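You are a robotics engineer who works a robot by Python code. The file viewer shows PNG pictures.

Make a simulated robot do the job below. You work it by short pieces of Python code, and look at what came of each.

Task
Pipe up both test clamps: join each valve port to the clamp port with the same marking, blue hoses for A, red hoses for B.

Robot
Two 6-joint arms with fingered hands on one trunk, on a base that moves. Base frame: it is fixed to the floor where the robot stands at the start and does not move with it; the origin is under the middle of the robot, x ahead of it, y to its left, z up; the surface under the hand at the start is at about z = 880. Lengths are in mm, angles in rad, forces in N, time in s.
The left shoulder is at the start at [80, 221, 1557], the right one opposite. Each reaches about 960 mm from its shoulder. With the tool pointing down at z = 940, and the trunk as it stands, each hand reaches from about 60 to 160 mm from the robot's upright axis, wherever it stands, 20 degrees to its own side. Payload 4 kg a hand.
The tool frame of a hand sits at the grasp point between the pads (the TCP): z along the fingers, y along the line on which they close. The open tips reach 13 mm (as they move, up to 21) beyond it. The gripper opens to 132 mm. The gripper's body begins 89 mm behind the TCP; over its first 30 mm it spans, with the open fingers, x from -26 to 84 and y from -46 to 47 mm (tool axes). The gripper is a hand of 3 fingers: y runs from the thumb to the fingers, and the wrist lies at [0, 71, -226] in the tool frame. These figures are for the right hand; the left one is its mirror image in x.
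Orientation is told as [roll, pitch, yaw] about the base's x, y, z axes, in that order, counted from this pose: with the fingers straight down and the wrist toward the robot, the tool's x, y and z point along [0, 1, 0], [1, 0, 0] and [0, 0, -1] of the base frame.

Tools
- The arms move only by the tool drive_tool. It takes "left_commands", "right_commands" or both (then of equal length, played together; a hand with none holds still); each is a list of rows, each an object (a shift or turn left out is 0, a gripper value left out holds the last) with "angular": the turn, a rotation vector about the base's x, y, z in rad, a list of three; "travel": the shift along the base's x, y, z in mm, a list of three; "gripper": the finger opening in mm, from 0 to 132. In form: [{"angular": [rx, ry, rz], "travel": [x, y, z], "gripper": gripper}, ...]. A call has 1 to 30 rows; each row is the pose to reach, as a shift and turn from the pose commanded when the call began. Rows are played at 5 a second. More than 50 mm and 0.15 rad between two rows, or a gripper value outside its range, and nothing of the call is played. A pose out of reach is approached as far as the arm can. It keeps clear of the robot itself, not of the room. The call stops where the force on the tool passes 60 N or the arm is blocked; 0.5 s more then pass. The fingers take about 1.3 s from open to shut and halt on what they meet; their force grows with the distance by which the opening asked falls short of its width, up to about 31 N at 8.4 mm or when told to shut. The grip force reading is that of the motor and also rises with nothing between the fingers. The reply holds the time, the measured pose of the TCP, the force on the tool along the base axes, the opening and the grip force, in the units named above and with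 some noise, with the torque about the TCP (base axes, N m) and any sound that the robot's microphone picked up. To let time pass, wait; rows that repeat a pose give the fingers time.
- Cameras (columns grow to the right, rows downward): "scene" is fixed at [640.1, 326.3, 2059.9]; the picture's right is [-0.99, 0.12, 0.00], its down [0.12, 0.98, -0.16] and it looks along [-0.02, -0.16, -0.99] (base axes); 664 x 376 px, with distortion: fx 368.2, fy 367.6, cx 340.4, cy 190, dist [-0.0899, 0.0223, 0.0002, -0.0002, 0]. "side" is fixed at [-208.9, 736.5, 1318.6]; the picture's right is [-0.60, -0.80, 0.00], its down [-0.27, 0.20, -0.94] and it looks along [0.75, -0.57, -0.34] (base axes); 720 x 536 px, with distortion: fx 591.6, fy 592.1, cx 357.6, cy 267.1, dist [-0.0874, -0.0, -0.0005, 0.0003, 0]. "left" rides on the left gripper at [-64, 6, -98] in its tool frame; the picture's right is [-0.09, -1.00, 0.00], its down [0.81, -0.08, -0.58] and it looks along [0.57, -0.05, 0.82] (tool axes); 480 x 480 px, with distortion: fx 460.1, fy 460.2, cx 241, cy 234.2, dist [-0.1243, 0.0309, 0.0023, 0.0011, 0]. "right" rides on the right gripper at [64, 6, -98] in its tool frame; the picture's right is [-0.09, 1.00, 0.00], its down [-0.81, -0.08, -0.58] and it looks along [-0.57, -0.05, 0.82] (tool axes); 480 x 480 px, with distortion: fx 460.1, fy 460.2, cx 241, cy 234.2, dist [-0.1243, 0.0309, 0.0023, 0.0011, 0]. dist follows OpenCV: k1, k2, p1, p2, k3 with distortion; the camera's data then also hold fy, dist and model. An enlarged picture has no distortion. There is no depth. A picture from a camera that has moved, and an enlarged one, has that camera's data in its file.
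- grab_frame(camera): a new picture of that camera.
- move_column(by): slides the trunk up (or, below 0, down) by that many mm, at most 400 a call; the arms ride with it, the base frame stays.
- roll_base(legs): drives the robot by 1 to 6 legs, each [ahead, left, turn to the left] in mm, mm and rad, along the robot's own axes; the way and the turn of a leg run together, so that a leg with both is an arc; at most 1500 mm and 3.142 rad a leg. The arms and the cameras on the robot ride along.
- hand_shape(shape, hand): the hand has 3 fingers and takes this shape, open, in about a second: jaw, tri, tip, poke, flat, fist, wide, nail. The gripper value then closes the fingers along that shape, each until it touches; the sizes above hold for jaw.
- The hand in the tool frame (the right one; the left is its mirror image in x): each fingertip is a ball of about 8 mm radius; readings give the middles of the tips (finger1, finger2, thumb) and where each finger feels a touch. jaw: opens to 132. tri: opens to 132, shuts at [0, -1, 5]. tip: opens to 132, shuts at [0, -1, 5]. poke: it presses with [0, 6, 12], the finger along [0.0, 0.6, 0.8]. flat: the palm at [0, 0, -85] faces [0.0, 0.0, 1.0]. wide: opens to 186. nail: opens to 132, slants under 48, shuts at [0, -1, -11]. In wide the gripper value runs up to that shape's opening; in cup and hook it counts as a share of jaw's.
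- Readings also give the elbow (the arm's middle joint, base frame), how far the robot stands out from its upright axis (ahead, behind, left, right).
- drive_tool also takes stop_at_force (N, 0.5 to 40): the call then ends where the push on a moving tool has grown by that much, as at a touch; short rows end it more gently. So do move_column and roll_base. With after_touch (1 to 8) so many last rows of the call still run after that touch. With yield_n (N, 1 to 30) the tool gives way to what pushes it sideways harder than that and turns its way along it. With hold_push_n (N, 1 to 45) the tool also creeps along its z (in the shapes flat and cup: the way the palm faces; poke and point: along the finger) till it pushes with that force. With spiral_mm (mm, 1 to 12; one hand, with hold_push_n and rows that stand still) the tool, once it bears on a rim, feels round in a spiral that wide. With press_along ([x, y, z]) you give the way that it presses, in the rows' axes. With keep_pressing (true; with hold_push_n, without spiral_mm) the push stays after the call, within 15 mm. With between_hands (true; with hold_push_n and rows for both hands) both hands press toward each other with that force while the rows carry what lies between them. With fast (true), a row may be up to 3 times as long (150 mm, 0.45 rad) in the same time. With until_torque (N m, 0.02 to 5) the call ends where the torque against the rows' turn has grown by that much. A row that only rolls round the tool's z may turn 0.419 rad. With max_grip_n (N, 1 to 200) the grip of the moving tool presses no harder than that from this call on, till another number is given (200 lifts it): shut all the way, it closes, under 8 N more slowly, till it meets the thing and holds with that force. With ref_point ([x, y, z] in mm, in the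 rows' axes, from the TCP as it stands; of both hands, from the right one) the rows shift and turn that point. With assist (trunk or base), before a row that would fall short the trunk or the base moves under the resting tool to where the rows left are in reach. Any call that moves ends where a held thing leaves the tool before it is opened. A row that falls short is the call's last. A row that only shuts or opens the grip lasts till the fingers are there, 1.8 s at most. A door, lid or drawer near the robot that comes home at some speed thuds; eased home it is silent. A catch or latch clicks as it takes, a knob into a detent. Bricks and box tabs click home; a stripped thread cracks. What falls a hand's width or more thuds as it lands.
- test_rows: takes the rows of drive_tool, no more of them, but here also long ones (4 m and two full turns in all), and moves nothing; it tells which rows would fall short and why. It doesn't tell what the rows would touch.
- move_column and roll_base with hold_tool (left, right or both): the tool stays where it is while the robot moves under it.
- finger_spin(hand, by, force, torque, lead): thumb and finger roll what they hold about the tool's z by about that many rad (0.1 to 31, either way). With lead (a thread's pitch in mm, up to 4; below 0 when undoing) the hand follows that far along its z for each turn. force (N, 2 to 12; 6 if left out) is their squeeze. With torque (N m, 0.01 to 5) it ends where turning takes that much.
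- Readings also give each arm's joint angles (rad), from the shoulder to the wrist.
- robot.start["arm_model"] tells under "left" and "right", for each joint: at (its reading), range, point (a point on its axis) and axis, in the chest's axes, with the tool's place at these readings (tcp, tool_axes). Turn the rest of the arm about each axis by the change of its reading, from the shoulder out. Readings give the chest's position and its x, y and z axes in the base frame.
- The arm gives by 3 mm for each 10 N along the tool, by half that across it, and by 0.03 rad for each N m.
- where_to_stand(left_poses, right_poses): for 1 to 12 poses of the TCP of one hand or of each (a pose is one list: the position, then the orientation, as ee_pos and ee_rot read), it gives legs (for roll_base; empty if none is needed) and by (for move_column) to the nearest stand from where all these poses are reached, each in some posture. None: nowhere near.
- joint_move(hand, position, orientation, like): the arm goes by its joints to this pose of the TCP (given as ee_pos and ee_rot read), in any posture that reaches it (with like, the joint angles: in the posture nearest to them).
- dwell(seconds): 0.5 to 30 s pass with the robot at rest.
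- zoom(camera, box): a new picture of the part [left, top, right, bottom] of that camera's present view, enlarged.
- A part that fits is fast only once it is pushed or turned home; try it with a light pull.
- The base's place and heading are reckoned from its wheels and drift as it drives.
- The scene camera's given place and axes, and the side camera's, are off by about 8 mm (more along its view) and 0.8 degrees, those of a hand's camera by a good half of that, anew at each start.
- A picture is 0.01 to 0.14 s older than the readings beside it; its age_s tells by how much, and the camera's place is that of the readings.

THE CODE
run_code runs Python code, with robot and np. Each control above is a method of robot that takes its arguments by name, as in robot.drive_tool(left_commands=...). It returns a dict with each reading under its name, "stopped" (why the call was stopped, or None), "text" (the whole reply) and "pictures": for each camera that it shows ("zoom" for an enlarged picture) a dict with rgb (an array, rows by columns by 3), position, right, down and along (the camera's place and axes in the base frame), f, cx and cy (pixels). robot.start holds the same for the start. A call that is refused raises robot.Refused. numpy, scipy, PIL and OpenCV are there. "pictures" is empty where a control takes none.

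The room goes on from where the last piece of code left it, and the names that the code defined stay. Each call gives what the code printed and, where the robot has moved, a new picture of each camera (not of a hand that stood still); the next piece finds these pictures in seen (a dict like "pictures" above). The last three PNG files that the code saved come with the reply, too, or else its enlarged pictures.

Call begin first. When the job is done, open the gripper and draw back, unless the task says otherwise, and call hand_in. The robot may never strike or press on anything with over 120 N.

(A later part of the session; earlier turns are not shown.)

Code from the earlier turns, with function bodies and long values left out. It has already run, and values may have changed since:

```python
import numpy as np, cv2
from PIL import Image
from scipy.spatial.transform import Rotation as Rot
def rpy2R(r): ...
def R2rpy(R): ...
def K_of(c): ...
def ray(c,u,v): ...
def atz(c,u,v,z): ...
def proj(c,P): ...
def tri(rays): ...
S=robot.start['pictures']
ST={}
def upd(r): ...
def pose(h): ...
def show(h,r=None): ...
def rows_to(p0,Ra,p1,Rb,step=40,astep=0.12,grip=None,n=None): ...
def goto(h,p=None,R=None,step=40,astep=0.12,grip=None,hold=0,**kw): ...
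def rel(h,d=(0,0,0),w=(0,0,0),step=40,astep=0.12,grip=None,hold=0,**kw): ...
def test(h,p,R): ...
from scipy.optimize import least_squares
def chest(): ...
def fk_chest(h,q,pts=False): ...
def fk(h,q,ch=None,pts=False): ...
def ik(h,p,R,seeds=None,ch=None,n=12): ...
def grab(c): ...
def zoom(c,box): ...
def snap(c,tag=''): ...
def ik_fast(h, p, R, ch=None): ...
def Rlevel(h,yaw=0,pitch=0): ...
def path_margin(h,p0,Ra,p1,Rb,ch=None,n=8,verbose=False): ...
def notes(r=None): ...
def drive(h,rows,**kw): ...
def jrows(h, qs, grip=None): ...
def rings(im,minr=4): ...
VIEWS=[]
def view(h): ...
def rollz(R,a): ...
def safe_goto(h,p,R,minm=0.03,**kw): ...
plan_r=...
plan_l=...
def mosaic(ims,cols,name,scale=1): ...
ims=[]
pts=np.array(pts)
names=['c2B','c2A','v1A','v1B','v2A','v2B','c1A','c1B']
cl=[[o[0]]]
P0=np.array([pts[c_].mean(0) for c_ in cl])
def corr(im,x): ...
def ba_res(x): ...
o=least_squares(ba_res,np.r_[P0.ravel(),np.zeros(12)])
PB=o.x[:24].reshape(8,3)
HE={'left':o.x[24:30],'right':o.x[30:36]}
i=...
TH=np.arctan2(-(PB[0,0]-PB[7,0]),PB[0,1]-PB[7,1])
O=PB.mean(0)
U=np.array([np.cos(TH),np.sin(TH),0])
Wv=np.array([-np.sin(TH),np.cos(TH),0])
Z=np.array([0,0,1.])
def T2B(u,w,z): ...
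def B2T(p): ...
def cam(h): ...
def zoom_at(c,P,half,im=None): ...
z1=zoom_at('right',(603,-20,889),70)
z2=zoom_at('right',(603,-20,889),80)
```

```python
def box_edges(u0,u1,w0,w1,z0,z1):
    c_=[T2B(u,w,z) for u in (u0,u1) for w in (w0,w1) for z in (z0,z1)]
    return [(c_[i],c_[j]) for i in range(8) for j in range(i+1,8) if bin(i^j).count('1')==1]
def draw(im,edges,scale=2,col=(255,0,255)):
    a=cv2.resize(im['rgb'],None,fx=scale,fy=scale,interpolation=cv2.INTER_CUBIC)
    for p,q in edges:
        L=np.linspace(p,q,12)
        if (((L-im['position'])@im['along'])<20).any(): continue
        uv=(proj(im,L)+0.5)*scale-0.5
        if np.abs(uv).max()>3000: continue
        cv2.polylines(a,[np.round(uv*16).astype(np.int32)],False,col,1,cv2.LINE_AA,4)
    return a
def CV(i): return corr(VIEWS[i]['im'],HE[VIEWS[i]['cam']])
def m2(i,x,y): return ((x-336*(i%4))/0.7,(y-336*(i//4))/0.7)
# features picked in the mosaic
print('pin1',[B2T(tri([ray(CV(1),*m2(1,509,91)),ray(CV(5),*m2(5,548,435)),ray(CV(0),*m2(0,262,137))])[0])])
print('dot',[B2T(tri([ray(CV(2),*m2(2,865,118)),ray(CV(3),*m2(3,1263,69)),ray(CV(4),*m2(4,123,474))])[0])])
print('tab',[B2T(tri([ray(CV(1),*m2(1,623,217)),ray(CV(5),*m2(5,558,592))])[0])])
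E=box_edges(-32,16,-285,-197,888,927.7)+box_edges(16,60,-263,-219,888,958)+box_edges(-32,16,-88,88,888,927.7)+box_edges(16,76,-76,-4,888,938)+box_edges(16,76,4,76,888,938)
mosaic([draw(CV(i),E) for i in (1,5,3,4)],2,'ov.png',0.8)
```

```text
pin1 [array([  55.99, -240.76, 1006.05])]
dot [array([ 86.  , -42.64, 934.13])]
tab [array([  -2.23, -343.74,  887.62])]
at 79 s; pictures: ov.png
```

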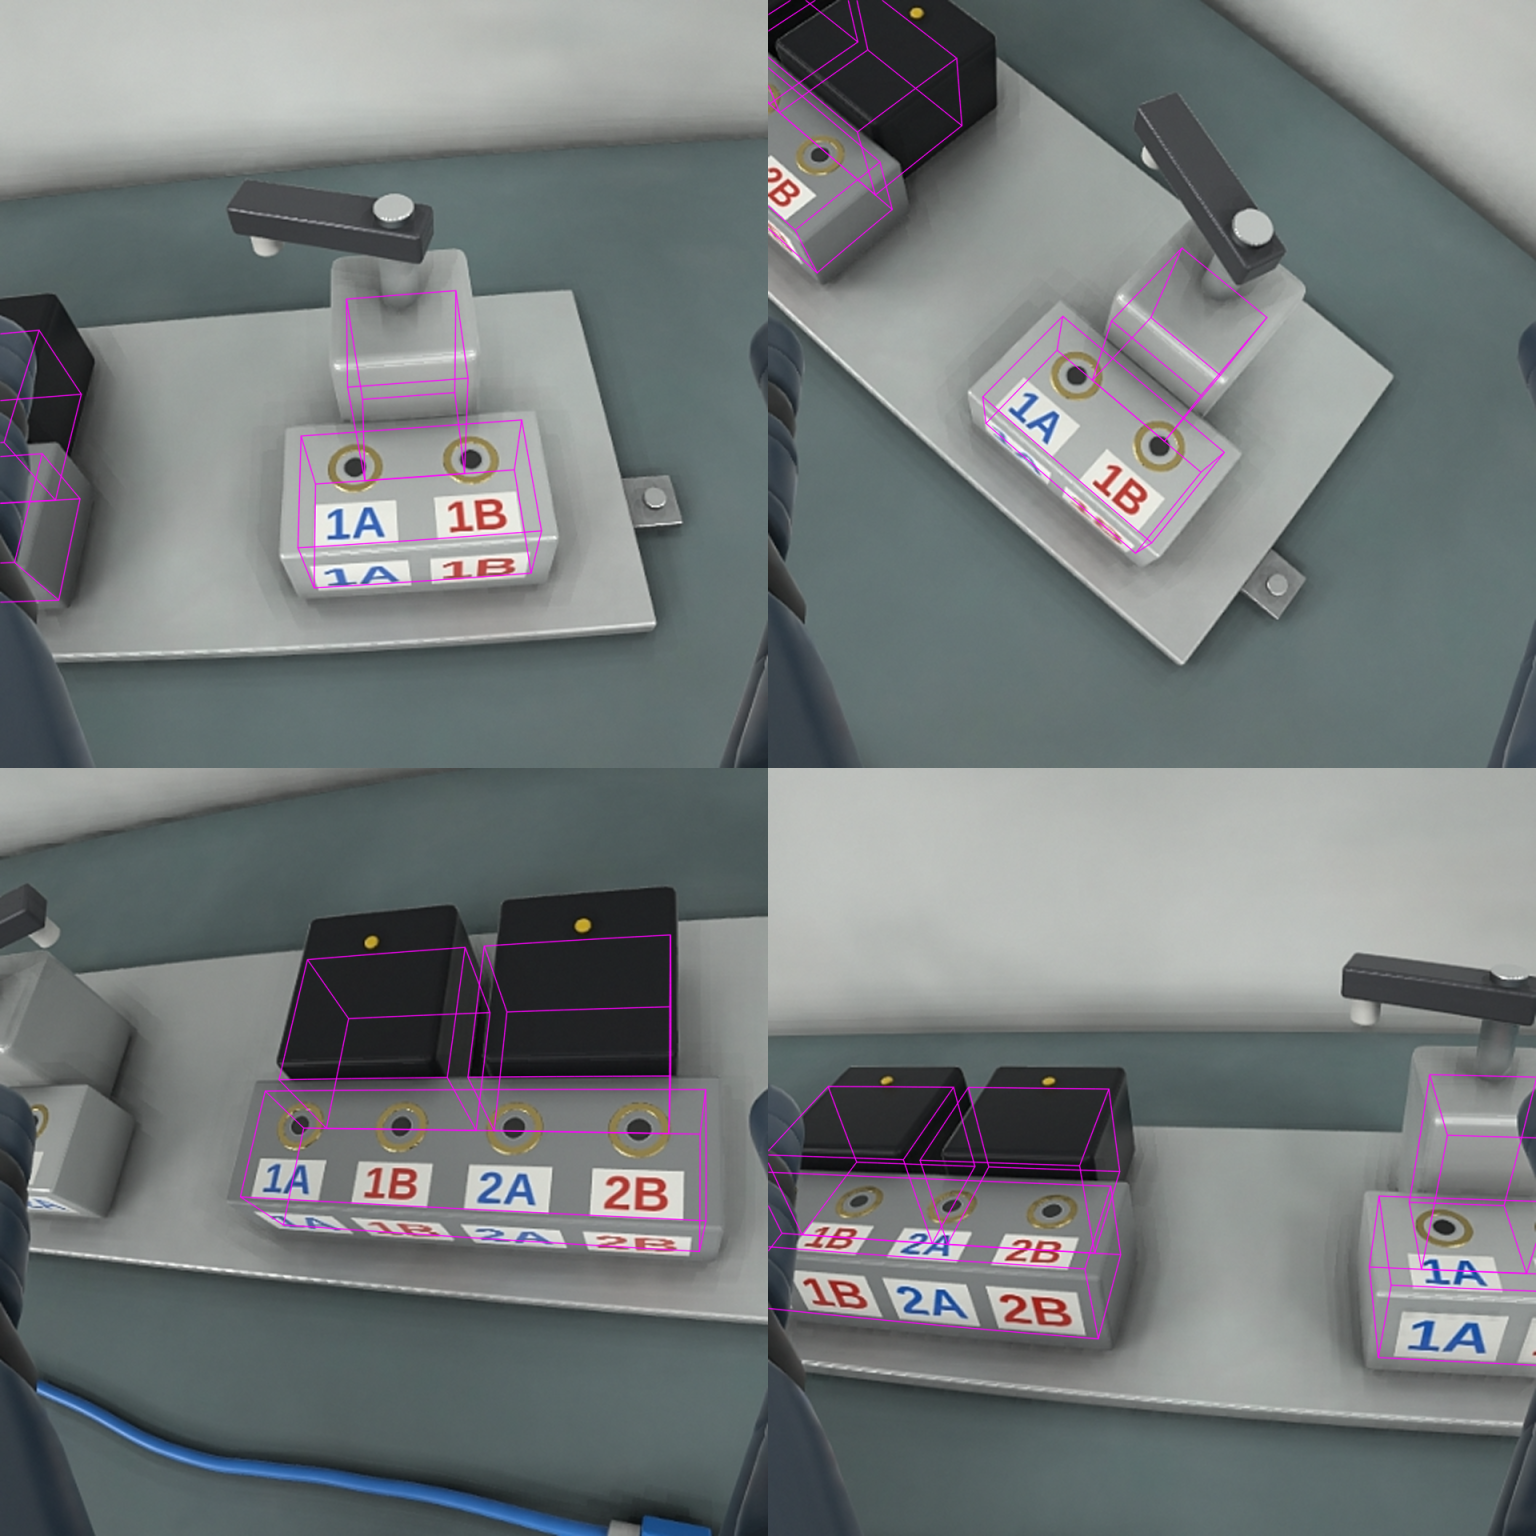

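```python
PT=np.array([[0,w,927.7] for w in (263,219,66,22,-22,-66,-219,-263)],float)
PW=np.array([T2B(*p) for p in PT]); PORT=dict(zip(names,PW))
safe_goto('right',(560,-330,1120),Rlevel('right',0,0.4))
FIX={}
for c_ in ['scene','side']:
    im=grab(c_); obs=[]
    for ids in ([0,1],[2,3,4,5],[6,7]):
        z=zoom_at(c_,PW[ids].mean(0),55 if c_=='scene' else 60,im)
        rr=rings(z,minr=6)
        print(c_,ids,[np.round(r_['uv'],1) for r_ in rr],proj(z,PW[ids]).round(0).tolist())
        obs.append((z,ids,rr))
    FIX[c_]=obs
mosaic([o_[0]['rgb'] for o_ in FIX['scene']],3,'a.png',0.8); mosaic([o_[0]['rgb'] for o_ in FIX['side']],3,'b.png',0.8)
```

```text
scene [0, 1] [array([332.4, 163.2]), array([319.3, 248.7])] [[328.0, 231.0], [342.0, 146.0]]
scene [2, 3, 4, 5] [array([339.7,  89.9]), array([327.6, 168.8]), array([315.5, 248.6]), array([303.1, 329.5])] [[316.0, 309.0], [329.0, 228.0], [343.0, 148.0], [355.0, 69.0]]
scene [6, 7] [array([321.7, 176.2]), array([310.5, 249.5])] [[329.0, 226.0], [341.0, 153.0]]
side [0, 1] [array([424.7, 274.2]), array([295.5, 290.4])] [[296.0, 277.0], [425.0, 260.0]]
side [2, 3, 4, 5] [array([523.6, 262.6]), array([412.6, 276.4]), array([299.1, 290.7]), array([182.5, 305.2])] [[186.0, 291.0], [302.0, 276.0], [416.0, 262.0], [527.0, 248.0]]
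side [6, 7] [array([302.4, 289.8])] [[309.0, 276.0], [408.0, 263.0]]
at 81 s; pictures: scene, right, side, a.png, b.png
```

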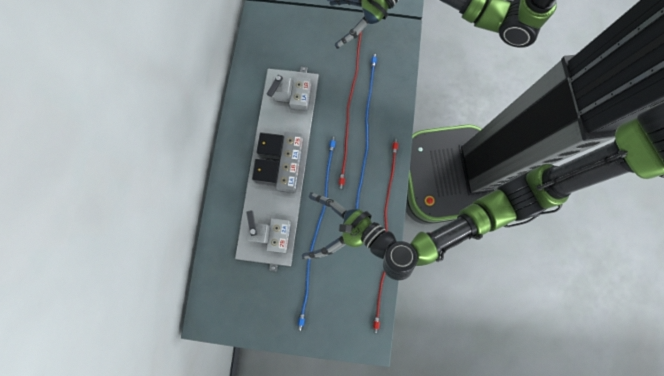

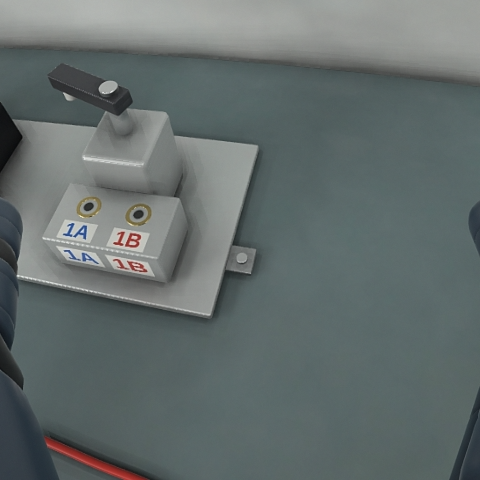

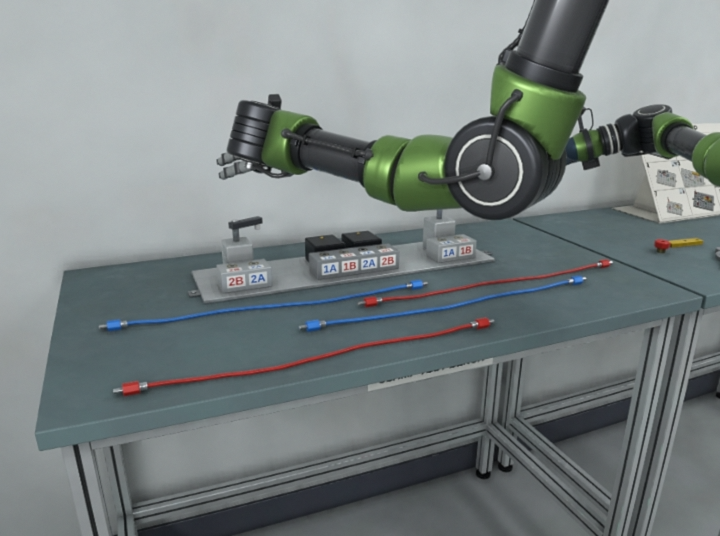

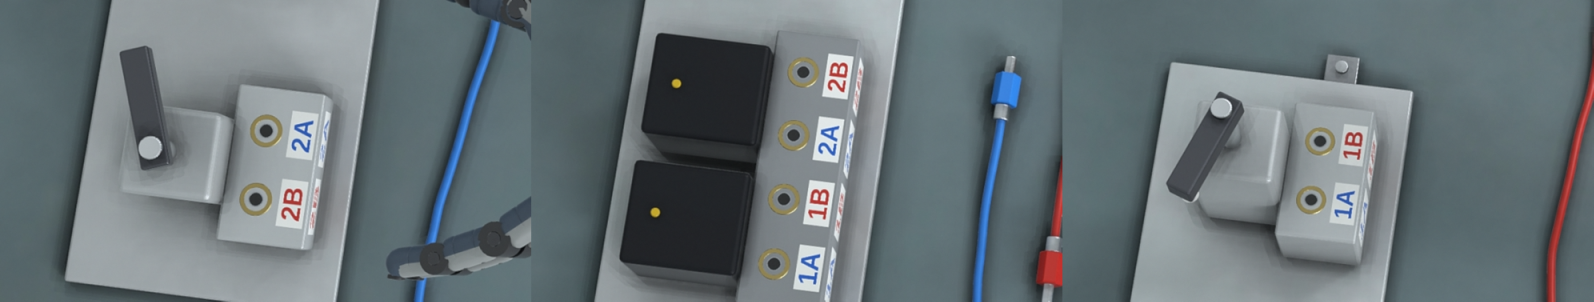

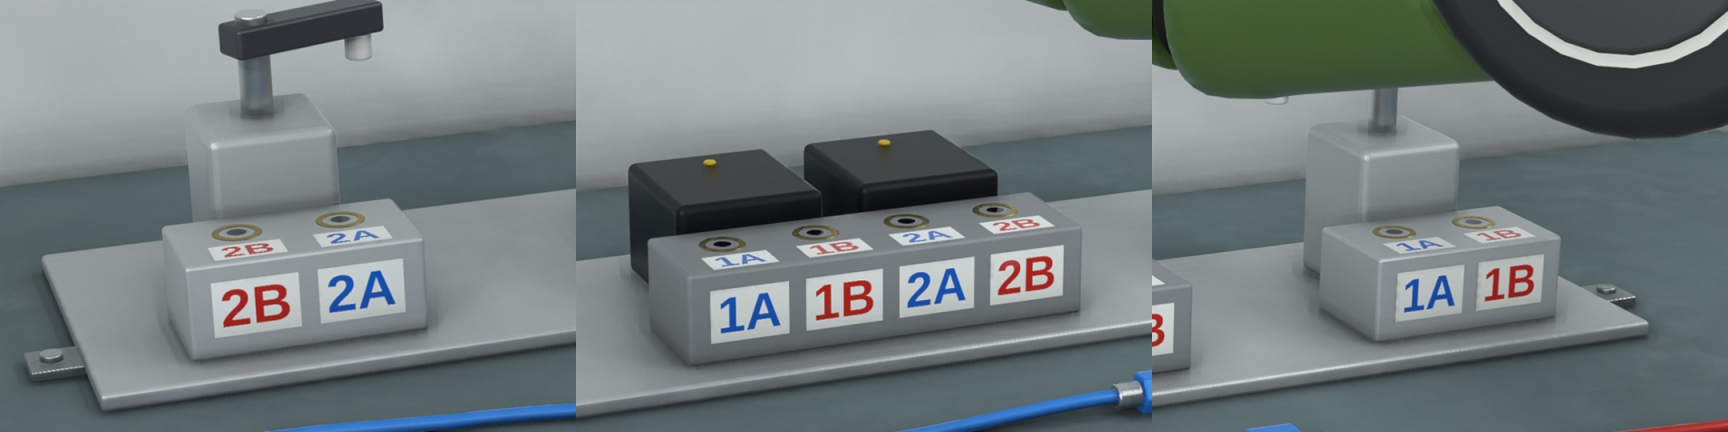

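```python
def zoom_at(c,P,half,im=None):
    if im is None: im=grab(c)
    x=HE.get(c,np.zeros(6))
    u,v=proj(corr(im,x),P)[0]; H,W=im['rgb'].shape[:2]
    hy=half*H/W
    u=np.clip(u,half,W-half); v=np.clip(v,hy,H-hy)
    z=zoom(c,[u-half,v-hy,u+half,v+hy])
    return corr(z,x)
def colmask(rgb,col):
    g=cv2.GaussianBlur(rgb.astype(np.float32),(0,0),0.8); R_,G_,B_=g[...,0],g[...,1],g[...,2]
    if col=='b': return ((B_-R_)/(B_+R_+20)>0.33)&(B_>70)&(B_>G_*1.2)
    return ((R_-G_)/(R_+G_+20)>0.25)&(R_>55)
def hexblob(z,col,P):
    d=(np.array(P)-z['position'])@z['along']; s=z['f']/d
    m=colmask(z['rgb'],col).astype(np.uint8)
    m=cv2.morphologyEx(m,cv2.MORPH_CLOSE,np.ones((3,3),np.uint8))
    k=int(9*s)|1
    op=cv2.morphologyEx(m,cv2.MORPH_OPEN,cv2.getStructuringElement(cv2.MORPH_ELLIPSE,(k,k)))
    n,lab,st,cen=cv2.connectedComponentsWithStats(op)
    if n<2: return None
    uv=proj(z,P)[0]; i=1+np.argmin(np.linalg.norm(cen[1:]-uv,axis=1))
    k2=int(4*s)|1
    mm=(cv2.dilate((lab==i).astype(np.uint8),np.ones((k2,k2),np.uint8))>0)&(m>0)
    ys,xs=np.nonzero(mm)
    return np.array([xs.mean(),ys.mean()]),mm
PL0=dict(b1L=(766,528),b1R=(603,-20),b2L=(566,249),b2R=(420,-297),r1L=(590,105),r1R=(445,-437),r2L=(544,565),r2R=(398,11))
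PO={}
for c_ in ['scene','side']:
    im=grab(c_)
    for n,p in PL0.items():
        P=np.r_[p,887.3]; z=zoom_at(c_,P,50,im); b=hexblob(z,n[0],P)
        if b is not None and np.linalg.norm(atz(z,*b[0],887.3)-P)<45: PO[c_,n]=(z,b[0])
print(list(PO))
pn=list(PL0)
def fx_res(x):
    X={'scene':x[:6],'side':x[6:12]}; Q=x[12:].reshape(-1,2); res=[]
    for c_ in X:
        for z,ids,rr in FIX[c_]:
            pr=proj(corr(z,X[c_]),PW[ids]); p0=proj(z,PW[ids])
            for r_ in rr:
                j=np.argmin(np.linalg.norm(p0-r_['uv'],axis=1)); res.append(pr[j]-r_['uv'])
    for (c_,n),(z,uv) in PO.items():
        res.append((proj(corr(z,X[c_]),np.r_[Q[pn.index(n)],887.3])[0]-uv)*0.5)
    res.append(x[:12]/np.array([8,8,12,.014,.014,.014]*2))
    res.append((Q-np.array([PL0[n] for n in pn])).ravel()/100)
    return np.concatenate(res)
o=least_squares(fx_res,np.r_[np.zeros(12),np.array([PL0[n] for n in pn]).ravel()])
HE['scene']=o.x[:6];HE['side']=o.x[6:12]; print(o.x[:3],o.x[3:6]*57.3,o.x[6:9],o.x[9:12]*57.3); print(o.fun[:-28])
PLUG={n:np.r_[q,887.3] for n,q in zip(pn,o.x[12:].reshape(-1,2))}
for n in pn: print(n,PLUG[n],B2T(PLUG[n]))
b=hexblob(z1,'b',PLUG['b1R']); print(atz(z1,*b[0],887.3))
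mosaic([cv2.getRectSubPix(PO['scene',n][0]['rgb'],(200,200),tuple(PO['scene',n][1])) for n in pn if ('scene',n) in PO],4,'a.png',1.5)
```

```text
[('scene', 'b1L'), ('scene', 'b1R'), ('scene', 'b2R'), ('scene', 'r1L'), ('scene', 'r2L'), ('scene', 'r2R'), ('side', 'b1L'), ('side', 'b1R'), ('side', 'b2L'), ('side', 'b2R'), ('side', 'r1L'), ('side', 'r1R'), ('side', 'r2L'), ('side', 'r2R')]
[ -5.98  -0.45 -11.38] [0.37 0.68 0.62] [-6.23 -8.82 -3.12] [-0.17  0.34 -0.13]
[-0.31  0.18 -0.32 -0.29 -0.1   0.57 -0.07  0.17 -0.12 -0.28 -0.08 -0.7  -0.16  0.43 -0.21  0.04 -0.47  0.53 -0.29  0.52 -0.62  0.21 -0.05  0.19  0.3   0.05
  0.84  0.04  0.79  0.21  1.07 -0.02  0.83  0.24  0.73 -0.41  0.55  0.43 -0.62  0.15 -0.02 -0.55 -0.29 -1.37 -0.11 -1.24  0.    0.   -0.37 -0.32  0.05 -0.92
 -0.    0.01  0.18  0.5  -0.22  0.42]
b1L [782.65 522.91 887.3 ] [-112.74  496.05  887.3 ]
b1R [612.03 -32.07 887.3 ] [-136.29  -84.08  887.3 ]
b2L [575.37 243.38 887.3 ] [-241.93  172.92  887.3 ]
b2R [ 427.   -320.23  887.3 ] [-241.78 -409.89  887.3 ]
r1L [598.59  98.33 887.3 ] [-182.52   38.58  887.3 ]
r1R [ 448.95 -464.48  887.3 ] [-183.79 -543.78  887.3 ]
r2L [554.34 563.7  887.3 ] [-343.9   477.31  887.3 ]
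r2R [405.58   1.31 887.3 ] [-344.43 -104.42  887.3 ]
[613.88 -31.93 887.3 ]
at 81 s; pictures: a.png
```

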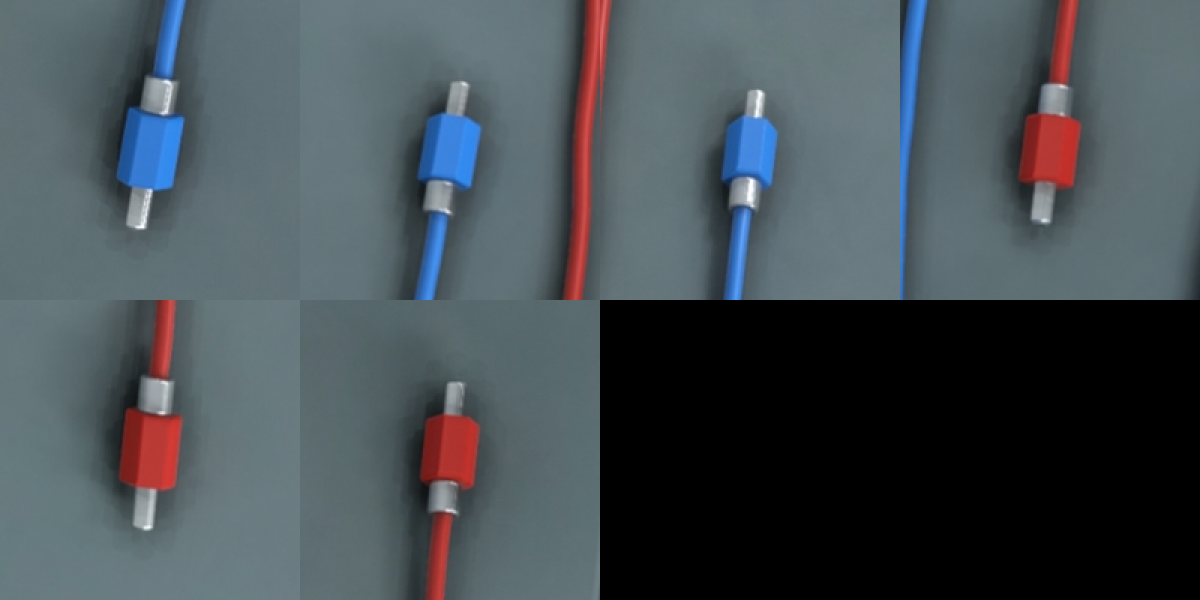

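```python
print(ST['trunk travel left (down, up)'],chest())
xs=np.arange(380,661,20); print(xs)
for pitch in (0.1,0,-0.1,-0.3):
  for z in (893,920,950,1000):
    row=[]
    for x in xs:
        s=ik_fast('right',(x,-285,z),rpy2R([0,pitch,0]))
        row.append(s[0][1] if s else np.nan)
    print(pitch,z,np.array(row))
for x in (480,500,520,540,560,580):
    print(x,robot.where_to_stand(left_poses=[[x,285,893,0,0,0]],right_poses=[[x,-285,893,0,0,0]])['text'])
```

```text
[-838.0, 2.0] (array([   4.1,   -1.3, 1583.2]), array([[ 1.,  0.,  0.],
       [ 0.,  1., -0.],
       [-0.,  0.,  1.]]))
[380 400 420 440 460 480 500 520 540 560 580 600 620 640 660]
0.1 893 [-0.16 -0.14 -0.13 -0.1  -0.07 -0.03  0.03  0.14   nan   nan   nan   nan   nan   nan   nan]
0.1 920 [-0.24 -0.23 -0.22 -0.2  -0.17 -0.14 -0.09 -0.03  0.07   nan   nan   nan   nan   nan   nan]
0.1 950 [-0.33 -0.32 -0.31 -0.29 -0.27 -0.24 -0.21 -0.16 -0.1  -0.01   nan   nan   nan   nan   nan]
0.1 1000 [-0.48 -0.47 -0.46 -0.44 -0.42 -0.4  -0.37 -0.33 -0.29 -0.24 -0.16 -0.03   nan   nan   nan]
0 893 [-0.1  -0.09 -0.07 -0.06 -0.04 -0.01  0.03  0.08  0.16   nan   nan   nan   nan   nan   nan]
0 920 [-0.18 -0.17 -0.16 -0.15 -0.13 -0.1  -0.07 -0.03  0.02  0.1    nan   nan   nan   nan   nan]
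0 950 [-0.27 -0.26 -0.25 -0.24 -0.22 -0.2  -0.17 -0.14 -0.1  -0.05  0.03   nan   nan   nan   nan]
0 1000 [-0.41 -0.4  -0.4  -0.38 -0.37 -0.35 -0.33 -0.3  -0.27 -0.23 -0.18 -0.11 -0.01   nan   nan]
-0.1 893 [-0.02 -0.02 -0.01  0.    0.02  0.04  0.07  0.1   0.15  0.21  0.33   nan   nan   nan   nan]
-0.1 920 [-0.1  -0.1  -0.09 -0.08 -0.07 -0.05 -0.03  0.    0.04  0.09  0.15  0.28   nan   nan   nan]
-0.1 950 [-0.19 -0.19 -0.18 -0.17 -0.16 -0.14 -0.12 -0.1  -0.07 -0.03  0.02  0.09  0.21   nan   nan]
-0.1 1000 [-0.33 -0.33 -0.32 -0.32 -0.3  -0.29 -0.27 -0.25 -0.22 -0.19 -0.15 -0.1  -0.04  0.04   nan]
-0.3 893 [0.16 0.16 0.16 0.16 0.17 0.18 0.19 0.21 0.24 0.27 0.31 0.36 0.44  nan  nan]
-0.3 920 [0.09 0.08 0.08 0.08 0.09 0.1  0.11 0.13 0.15 0.17 0.21 0.25 0.3  0.39  nan]
-0.3 950 [-0.   -0.01 -0.01 -0.01 -0.    0.01  0.02  0.03  0.05  0.08  0.1   0.14  0.18  0.24  0.33]
-0.3 1000 [-0.15 -0.15 -0.15 -0.15 -0.15 -0.14 -0.13 -0.11 -0.1  -0.07 -0.05 -0.02  0.02  0.06  0.11]
480 legs: [[300.0, 75.0, 0.0]]
by: 0.0
500 legs: [[300.0, 0.0, 0.0]]
by: 0.0
520 legs: [[375.0, 150.0, 0.0]]
by: 0.0
540 legs: [[375.0, 75.0, 0.0]]
by: 0.0
560 legs: [[375.0, 150.0, 0.0]]
by: 0.0
580 legs: [[375.0, 150.0, 0.0]]
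by: 0.0
at 81 s; pictures: scene, side
```

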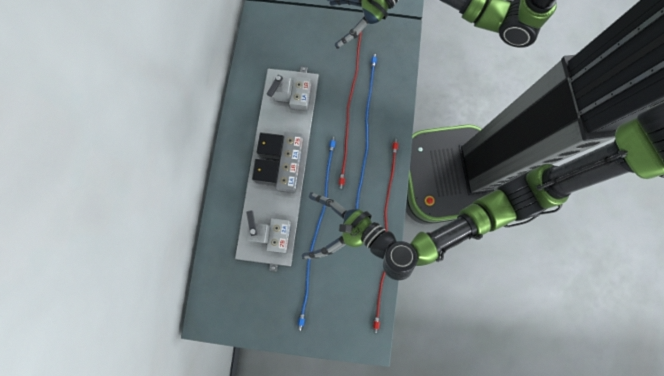

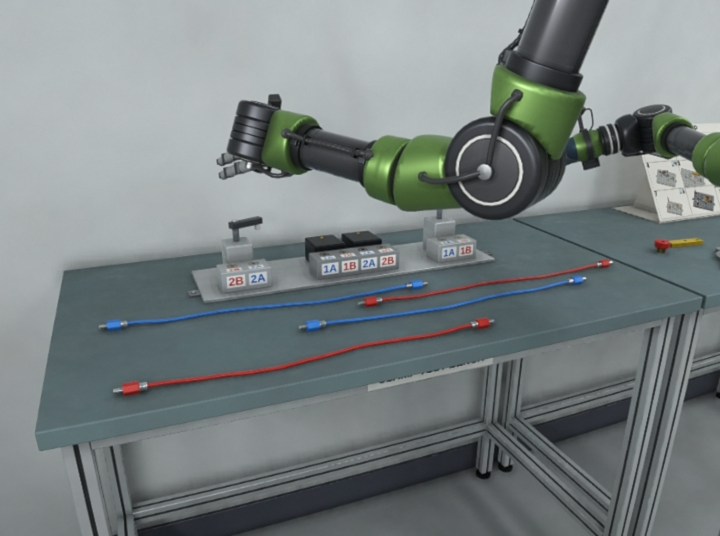

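```python
def base(): 
    x,y,t=ST['robot x, y, heading']; return np.array([x,y,0.]),float(t)
def Rz(a): return Rot.from_rotvec([0,0,a]).as_matrix()
def RF(x,y,z): b,t=base(); return b+Rz(t)@np.array([x,y,z],float)
def toRF(p): b,t=base(); return Rz(-t)@(np.array(p,float)-b)
def drive2(L,R_,**kw):
    r=upd(robot.drive_tool(left_commands=L,right_commands=R_,**kw)); notes(r)
    if r['stopped']: print('STOPPED',r['stopped'])
    return r
def goto2(pl,Rl,pr,Rr,step=40,astep=0.12,grip=None,minm=0.0,check=True,**kw):
    T={'left':(pl,Rl),'right':(pr,Rr)}; n=1
    for h in T:
        p0,Ra=pose(h); p,R=T[h]; p=p0 if p is None else np.array(p,float); R=Ra if R is None else R; T[h]=(p,R)
        m=path_margin(h,p0,Ra,p,R)
        if check and (np.isnan(m).any() or m[1:].min()<minm): print('SKIP',h,m); return None
        n=max(n,len(rows_to(p0,Ra,p,R,step,astep)))
    n=min(n,30)
    return drive2(rows_to(*pose('left'),*T['left'],n=n,grip=grip),rows_to(*pose('right'),*T['right'],n=n,grip=grip),**kw)
def drive_base_to(p,hd,**kw):
    b,t=base(); d=Rz(-t)@(np.array([p[0],p[1],0])-b); legs=[]
    if abs(hd-t)>0.003:
        legs.append([0,0,hd-t]); d=Rz(-hd)@(np.array([p[0],p[1],0])-b)
    if np.linalg.norm(d)>2: legs.append([float(d[0]),float(d[1]),0])
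    if not legs: return
    r=upd(robot.roll_base(legs=legs,**kw)); notes(r); print('base',ST['robot x, y, heading'],r['stopped'])
    return r
def stand_for(a,b,dist=526):
    d=a-b; hd=np.arctan2(-d[0],d[1]); return (a+b)/2-dist*np.array([np.cos(hd),np.sin(hd),0]),hd
goto2(RF(580,285,1120),Rlevel('left',0,0.4),RF(580,-285,1120),Rlevel('right',0,0.4))
show('left');show('right')
p,hd=stand_for(PLUG['b1L'],PLUG['b1R']); print(p,hd,B2T(p))
drive_base_to(p,hd)
print(ST['text'])
```

```text
left pos [ 578.7  286.2 1122.5] rot [-1.169, 0.005, 1.571] F [1.0, -0.5, -0.3] T [-0.03, -0.04, -0.03] gap 132.0 gf 0.1 stopped None
right pos [ 577.1 -286.3 1120.7] rot [1.172, -0.001, -1.571] F [1.0, -1.1, -1.3] T [-0.01, -0.01, 0.0] gap 132.1 gf 0.0 stopped None
[194.56 399.99 887.3 ] -0.29826146938104986 [-650.08  227.32  887.3 ]
base [195.3, 401.6, -0.293] None
clock: 87.5
left_ee_pos: [833.6, 512.7, 1121.6]
left_ee_rot: [-1.17, 0.004, 1.277]
left_contact_force: [-0.2, 0.0, 0.5]
left_wrist_torque: [-0.04, -0.02, 0.0]
left_finger_gap: 132.0
left_grip_force: 0.0
left_shape: jaw
left_fingertips: [[-11.4, 73.8, 4.9], [12.6, 73.7, 4.8], [-0.7, -75.1, 4.4]]
left_joint angles: [0.438, -0.166, 0.0, 1.857, 1.204, -1.237, 0.51]
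left_elbow: [312.2, 592.2, 1206.2]
right_ee_pos: [666.0, -33.4, 1119.6]
right_ee_rot: [1.17, -0.001, -1.865]
right_contact_force: [-1.0, 0.5, 0.0]
right_wrist_torque: [0.01, -0.03, 0.0]
right_finger_gap: 132.1
right_grip_force: 0.1
right_shape: jaw
right_fingertips: [[12.1, 73.6, 4.7], [-12.7, 74.5, 5.5], [0.7, -75.0, 4.2]]
right_joint angles: [0.442, -0.169, 0.0, 1.854, 1.206, -1.237, 0.499]
right_elbow: [188.3, 188.6, 1205.7]
trunk travel left (down, up): [-836.0, 4.0]
robot x, y, heading: [195.3, 401.6, -0.293]
stands out: [600.0, 290.0, 423.0, 421.0]
chest position: [199.1, 407.2, 1584.0]
chest axes: [[0.9572, -0.2894, -0.0016], [0.2893, 0.9572, -0.0009], [0.0018, 0.0004, 1.0]]
at 88 s; pictures: scene, right, left, side
```

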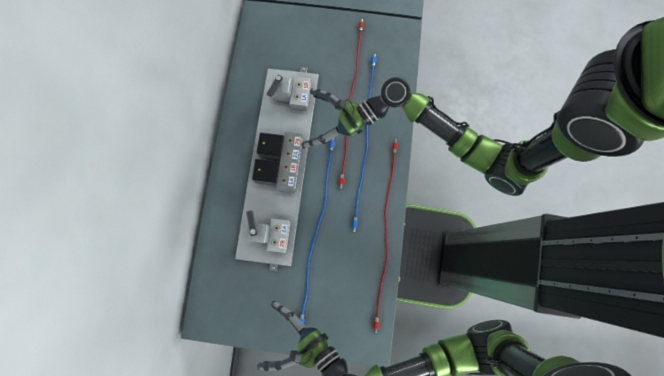

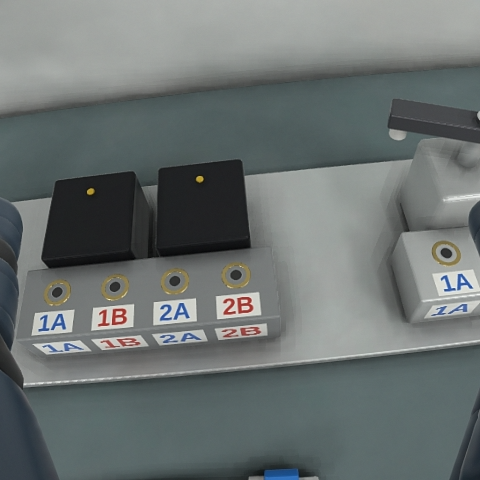

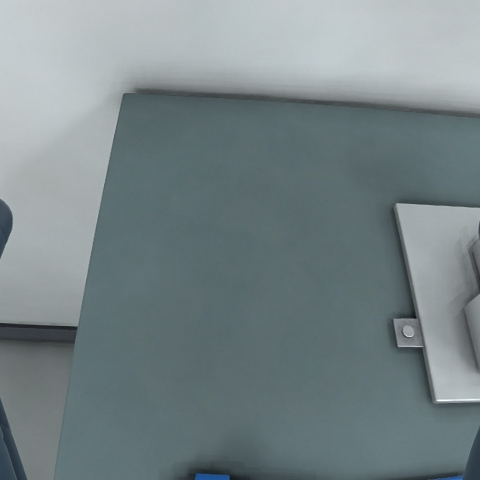

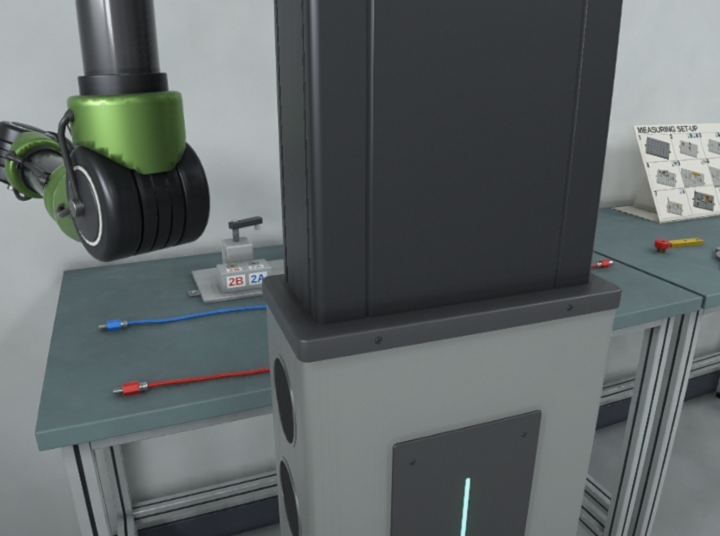

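```python
DR=np.zeros(3)  # true -> odometry: shift x,y and turn about O
def t2o(P,dr=None):
    dr=DR if dr is None else dr
    return (np.array(P,float)-O)@Rz(dr[2]).T+O+np.array([dr[0],dr[1],0])
def localize(ims,tol=20):
    global DR
    ob=[]
    for im in ims:
        for r_ in rings(im):
            p=atz(im,*r_['uv'],927.7); d=np.linalg.norm(t2o(PW)-p,axis=1)
            if d.min()<tol: ob.append((int(d.argmin()),p))
    if not ob: print('no rings'); return
    f=lambda x: np.r_[np.concatenate([(t2o(PW[i],x)-p)[:2] for i,p in ob]),(x[2]-DR[2])/0.01]
    o=least_squares(f,DR); DR=o.x; print('DR',DR[:2],DR[2].round(4),[names[i] for i,_ in ob],'res',np.abs(o.fun[:-1]).max().round(2))
localize([cam('right')])
def Rdown(yaw,pitch=0): return rpy2R([0,pitch,yaw])
hd=base()[1]
goto2(RF(640,285,1070),Rdown(hd,-0.95),RF(640,-285,1070),Rdown(hd,-0.95),grip=70)
goto2(RF(545,285,960),Rdown(hd,-0.42),RF(545,-285,960),Rdown(hd,-0.42))
show('left');show('right'); print(ST['left_joint angles'],ST['right_joint angles'])
```

```text
DR [-1.99  8.31] 0.0046 ['c1A', 'v2B', 'v2A', 'v1B', 'v1A'] res 0.86
left pos [799.2 514.6 960.3] rot [-0.007, -0.426, -0.289] F [0.7, 0.2, 0.5] T [-0.01, -0.02, 0.01] gap 71.2 gf 0.0 stopped None
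right pos [635.9 -30.2 961.3] rot [-0.005, -0.419, -0.287] F [0.2, -0.6, -0.2] T [-0.02, 0.03, -0.01] gap 70.3 gf 0.0 stopped None
[0.131, 0.157, 0.0, 1.457, -0.03, -1.883, -0.136] [0.157, 0.166, 0.0, 1.45, -0.049, -1.887, -0.169]
at 93 s; pictures: scene, right, left, side
```

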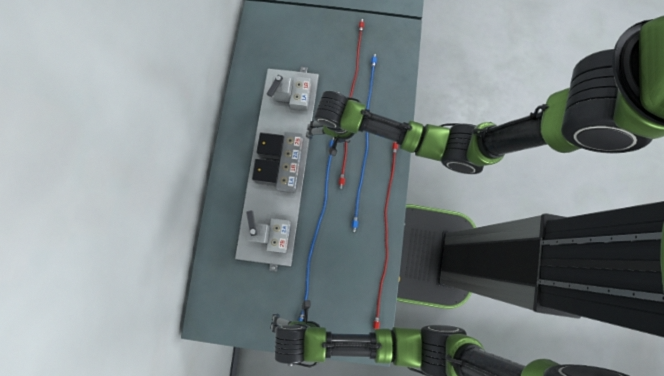

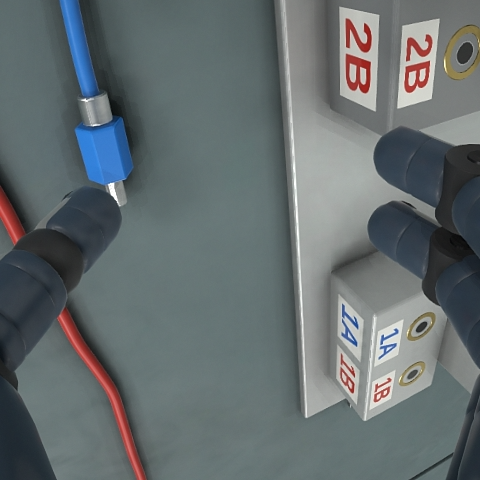

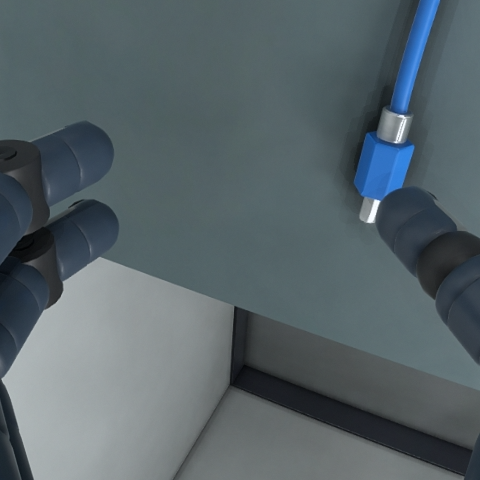

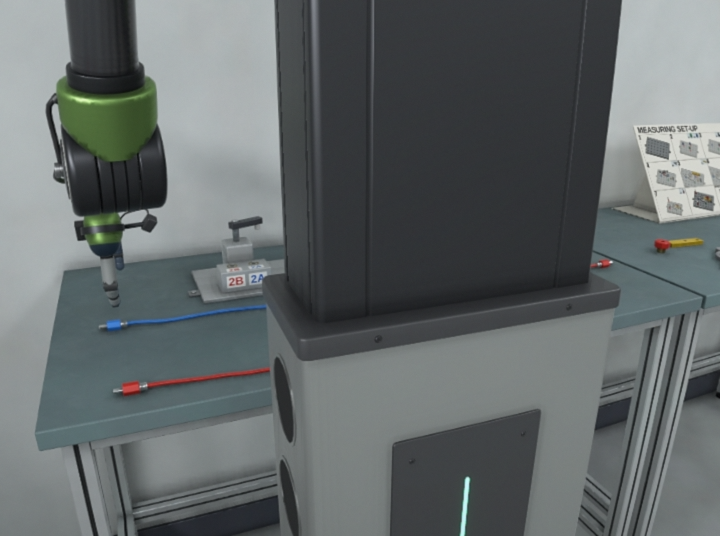

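```python
AF=15.0; HL=22.0; SL=14.0; SR=3.5; FL=10.0; FR=5.25
def plug_pts(c,d,side):
    # c: hex centre, d: axis toward the tip, side: direction of a hex corner
    d=d/np.linalg.norm(d); a=side-d*(side@d); a/=np.linalg.norm(a); b=np.cross(d,a)
    def ring(s,r,n): 
        t=np.arange(n)*2*np.pi/n; return c+d*s+r*(np.outer(np.cos(t),a)+np.outer(np.sin(t),b))
    r=AF/np.sqrt(3)
    return dict(h0=ring(HL/2,r,6),h1=ring(-HL/2,r,6),s0=ring(HL/2,SR,16),s1=ring(HL/2+SL,SR,16),f0=ring(-HL/2,FR,16),f1=ring(-HL/2-FL,FR,16))
def overlay_plug(z,c,d,side,a=None,col=(255,255,0)):
    a=z['rgb'].copy() if a is None else a; P=plug_pts(c,d,side); uv={k:proj(z,v) for k,v in P.items()}
    pl=lambda q,cl=True: cv2.polylines(a,[np.round(q*16).astype(np.int32)],cl,col,1,cv2.LINE_AA,4)
    pl(uv['h0']);pl(uv['h1']);pl(uv['s1']);pl(uv['f1'])
    for i in range(6): pl(np.array([uv['h0'][i],uv['h1'][i]]),False)
    for k0,k1 in (('s0','s1'),('f0','f1')): pl(cv2.convexHull(np.vstack([uv[k0],uv[k1]]).astype(np.float32))[:,0])
    return a
def hull_sd(uv,q):
    h=cv2.convexHull(uv.astype(np.float32),returnPoints=False)[:,0]; H=uv[h]; E=np.roll(H,-1,0)-H
    N=np.stack([E[:,1],-E[:,0]],1)/(np.linalg.norm(E,axis=1)[:,None]+1e-9)
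    if np.mean(np.einsum('ij,ij->i',N,H-H.mean(0)))<0: N=-N
    return (q@N.T-np.einsum('ij,ij->i',N,H)).max(1)
def fit_table(z,col,P,yaw,zc=887.3):
    uv,mm=hexblob(z,col,P)
    cs,_=cv2.findContours(mm.astype(np.uint8),cv2.RETR_EXTERNAL,cv2.CHAIN_APPROX_NONE); q=max(cs,key=len)[:,0].astype(float)
    p=atz(z,*uv,zc)
    def mk(x): d=np.array([np.cos(x[2]),np.sin(x[2]),0]); return np.array([x[0],x[1],zc]),d,np.cross(Z,d)
    def f(x):
        Pp=plug_pts(*mk(x)); return hull_sd(proj(z,np.vstack([Pp['h0'],Pp['h1']])),q)-x[3]
    o=least_squares(f,[p[0],p[1],yaw,0],loss='cauchy',f_scale=1.5,x_scale=[1,1,.05,1],diff_step=1e-5)
    return mk(o.x),o.x,np.median(np.abs(o.fun))
goto2(RF(526,285,928),Rdown(hd,-0.2),RF(526,-285,928),Rdown(hd,-0.2),grip=60)
show('left');show('right'); print(ST['left_joint angles'],ST['right_joint angles'])
FIT={}; ims=[]
for h,n,yw in (('left','b1L',hd+np.pi/2),('right','b1R',hd-np.pi/2)):
    z=zoom_at(h,t2o(PLUG[n]),90); m,x,e=fit_table(z,n[0],t2o(PLUG[n]),yw); FIT[h]=m
    print(h,x,x[2]-yw,e,t2o(PLUG[n]),toRF(m[0])); ims+=[z['rgb'],overlay_plug(z,*m)]
mosaic(ims,2,'a.png')
```

```text
left pos [782.6 523.2 927.6] rot [0.008, -0.203, -0.294] F [0.6, 0.4, -0.5] T [-0.02, 0.0, -0.01] gap 58.2 gf 0.0 stopped None
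right pos [617.4 -20.4 927.5] rot [0.002, -0.204, -0.298] F [0.1, 0.3, 0.0] T [0.01, 0.0, 0.0] gap 60.1 gf 0.2 stopped None
[0.122, 0.264, 0.0, 1.222, -0.068, -1.974, -0.131] [0.143, 0.265, 0.0, 1.218, -0.07, -1.97, -0.152]
left [776.81 528.22   1.28   1.82] -0.0005912286908502651 0.5114039659881939 [778.33 531.29 887.3 ] [520.16 289.17 887.3 ]
right [612.15 -22.6   -1.86   2.2 ] 0.00410671185403344 0.4319215445204527 [610.26 -24.46 887.3 ] [ 521.6  -285.72  887.3 ]
at 94 s; pictures: scene, right, left, side, a.png
```

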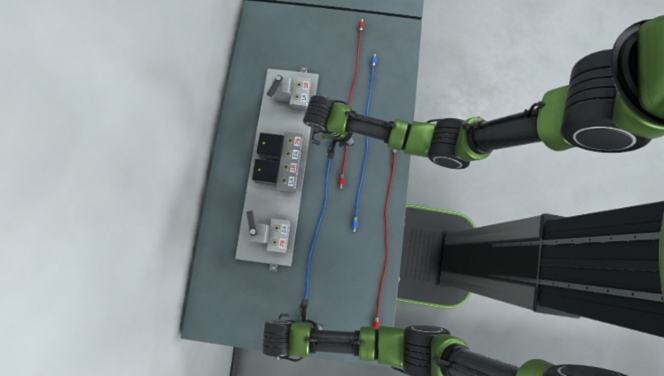

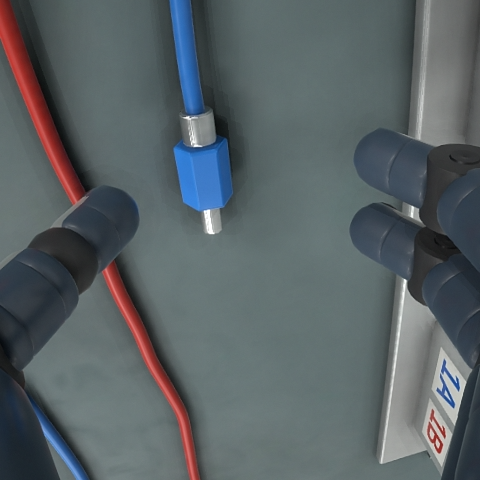

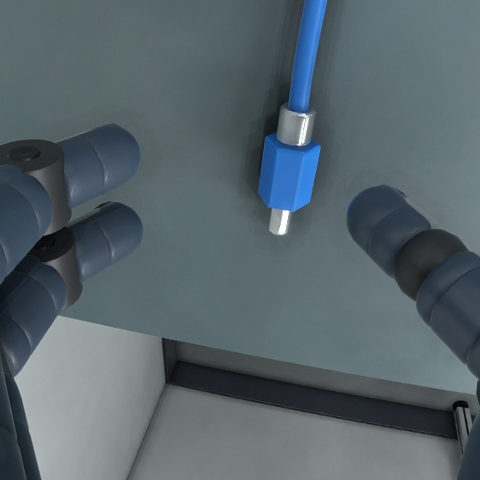

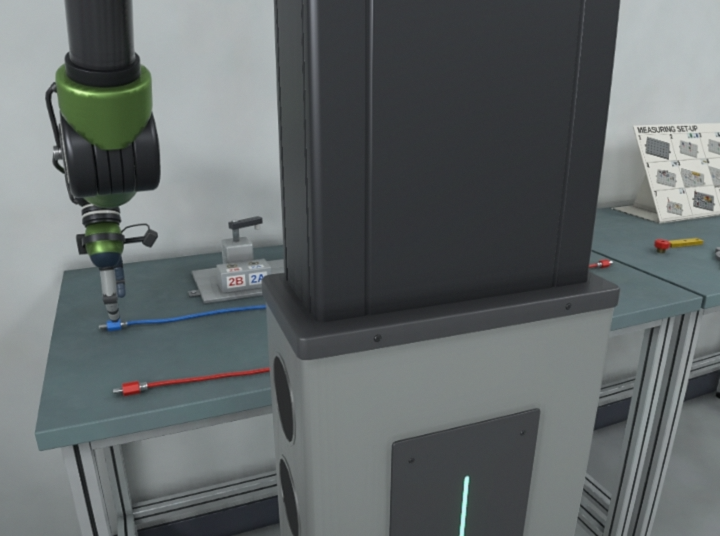

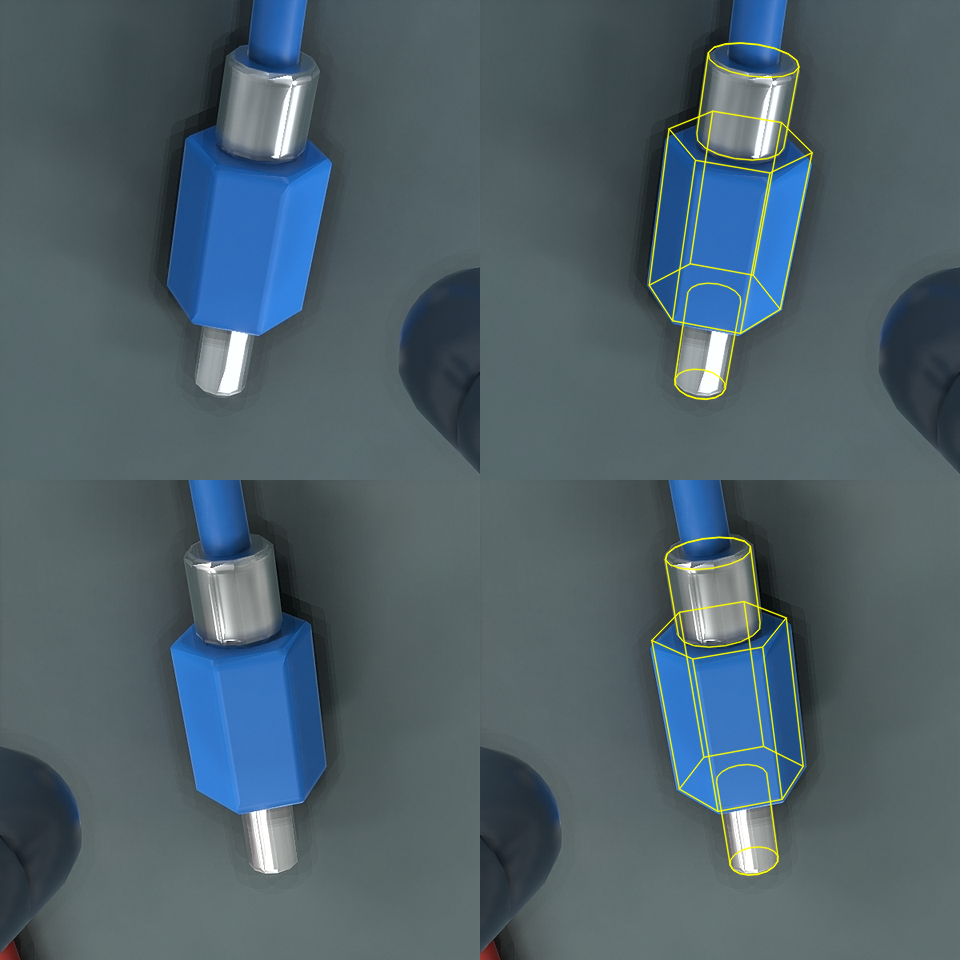

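```python
def overlay_tips(h,z,a=None,r=8):
    a=z['rgb'].copy() if a is None else a; p,R=pose(h)
    for t in ST[h+'_fingertips']:
        P=p+R@np.array(t); uv=proj(z,P)[0]; d=np.linalg.norm(P-z['position'])
        cv2.circle(a,tuple(int(round(x*16)) for x in uv),int(16*z['f']*r/((P-z['position'])@z['along'])),(0,255,0),1,cv2.LINE_AA,4)
    return a
def grasp_pose(h,m,sT=18.5,pitch=-0.04,z=896):
    c_,d,_=m; p=c_+d*(HL/2-sT); yaw=np.arctan2(d[1],d[0])+(-np.pi/2 if h=='left' else np.pi/2)
    R=Rdown(yaw,pitch); p=p-R@np.array([0,-0.7,4.7]); p[2]=z
    return p,R
G={h:grasp_pose(h,FIT[h],z=897.5) for h in FIT}
goto2(G['left'][0]+[0,0,14],Rdown(hd,-0.14),G['right'][0]+[0,0,14],Rdown(hd,-0.14),grip=36)
goto2(*G['left'],*G['right'],step=5,stop_at_force=4)
upd(robot.dwell(seconds=0.5))
ims=[]
for h in ['left','right']:
    show(h); print(G[h][0],ST[h+'_joint angles'],ST[h+'_fingertips'])
    z=zoom_at(h,FIT[h][0],130); m,x,e=fit_table(z,'b',FIT[h][0],np.arctan2(FIT[h][1][1],FIT[h][1][0])); p,R=pose(h); print(x,e,'in tool',R.T@(m[0]-p))
    ims+=[overlay_tips(h,z,overlay_plug(z,*m))]; FIT[h]=m
mosaic(ims,2,'a.png',1.5)
```

```text
left pos [777.3 522.5 896.6] rot [0.0, -0.042, -0.298] F [0.3, -0.4, 0.1] T [-0.01, 0.03, -0.04] gap 35.4 gf 0.1 stopped None
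[775.13 520.89 897.5 ] [0.115, 0.408, 0.0, 0.894, -0.079, -1.953, -0.124] [[-12.5, 26.7, 5.1], [10.7, 25.4, 4.9], [0.4, -26.8, 3.6]]
[777.88 527.77   1.28   0.49] 0.40527029302351314 in tool [ 5.21 -1.39  9.25]
right pos [614.  -16.8 898. ] rot [-0.001, -0.037, -0.289] F [0.7, 0.9, -0.8] T [0.01, 0.0, 0.0] gap 35.8 gf 0.1 stopped None
[614.77 -15.55 897.5 ] [0.126, 0.415, 0.0, 0.885, -0.084, -1.951, -0.134] [[12.0, 25.8, 5.3], [-11.6, 26.0, 5.1], [0.5, -27.0, 4.2]]
[613.56 -23.16  -1.86   1.15] 0.3854658955414436 in tool [-6.21  0.99 10.75]
at 96 s; pictures: scene, right, left, side, a.png
```

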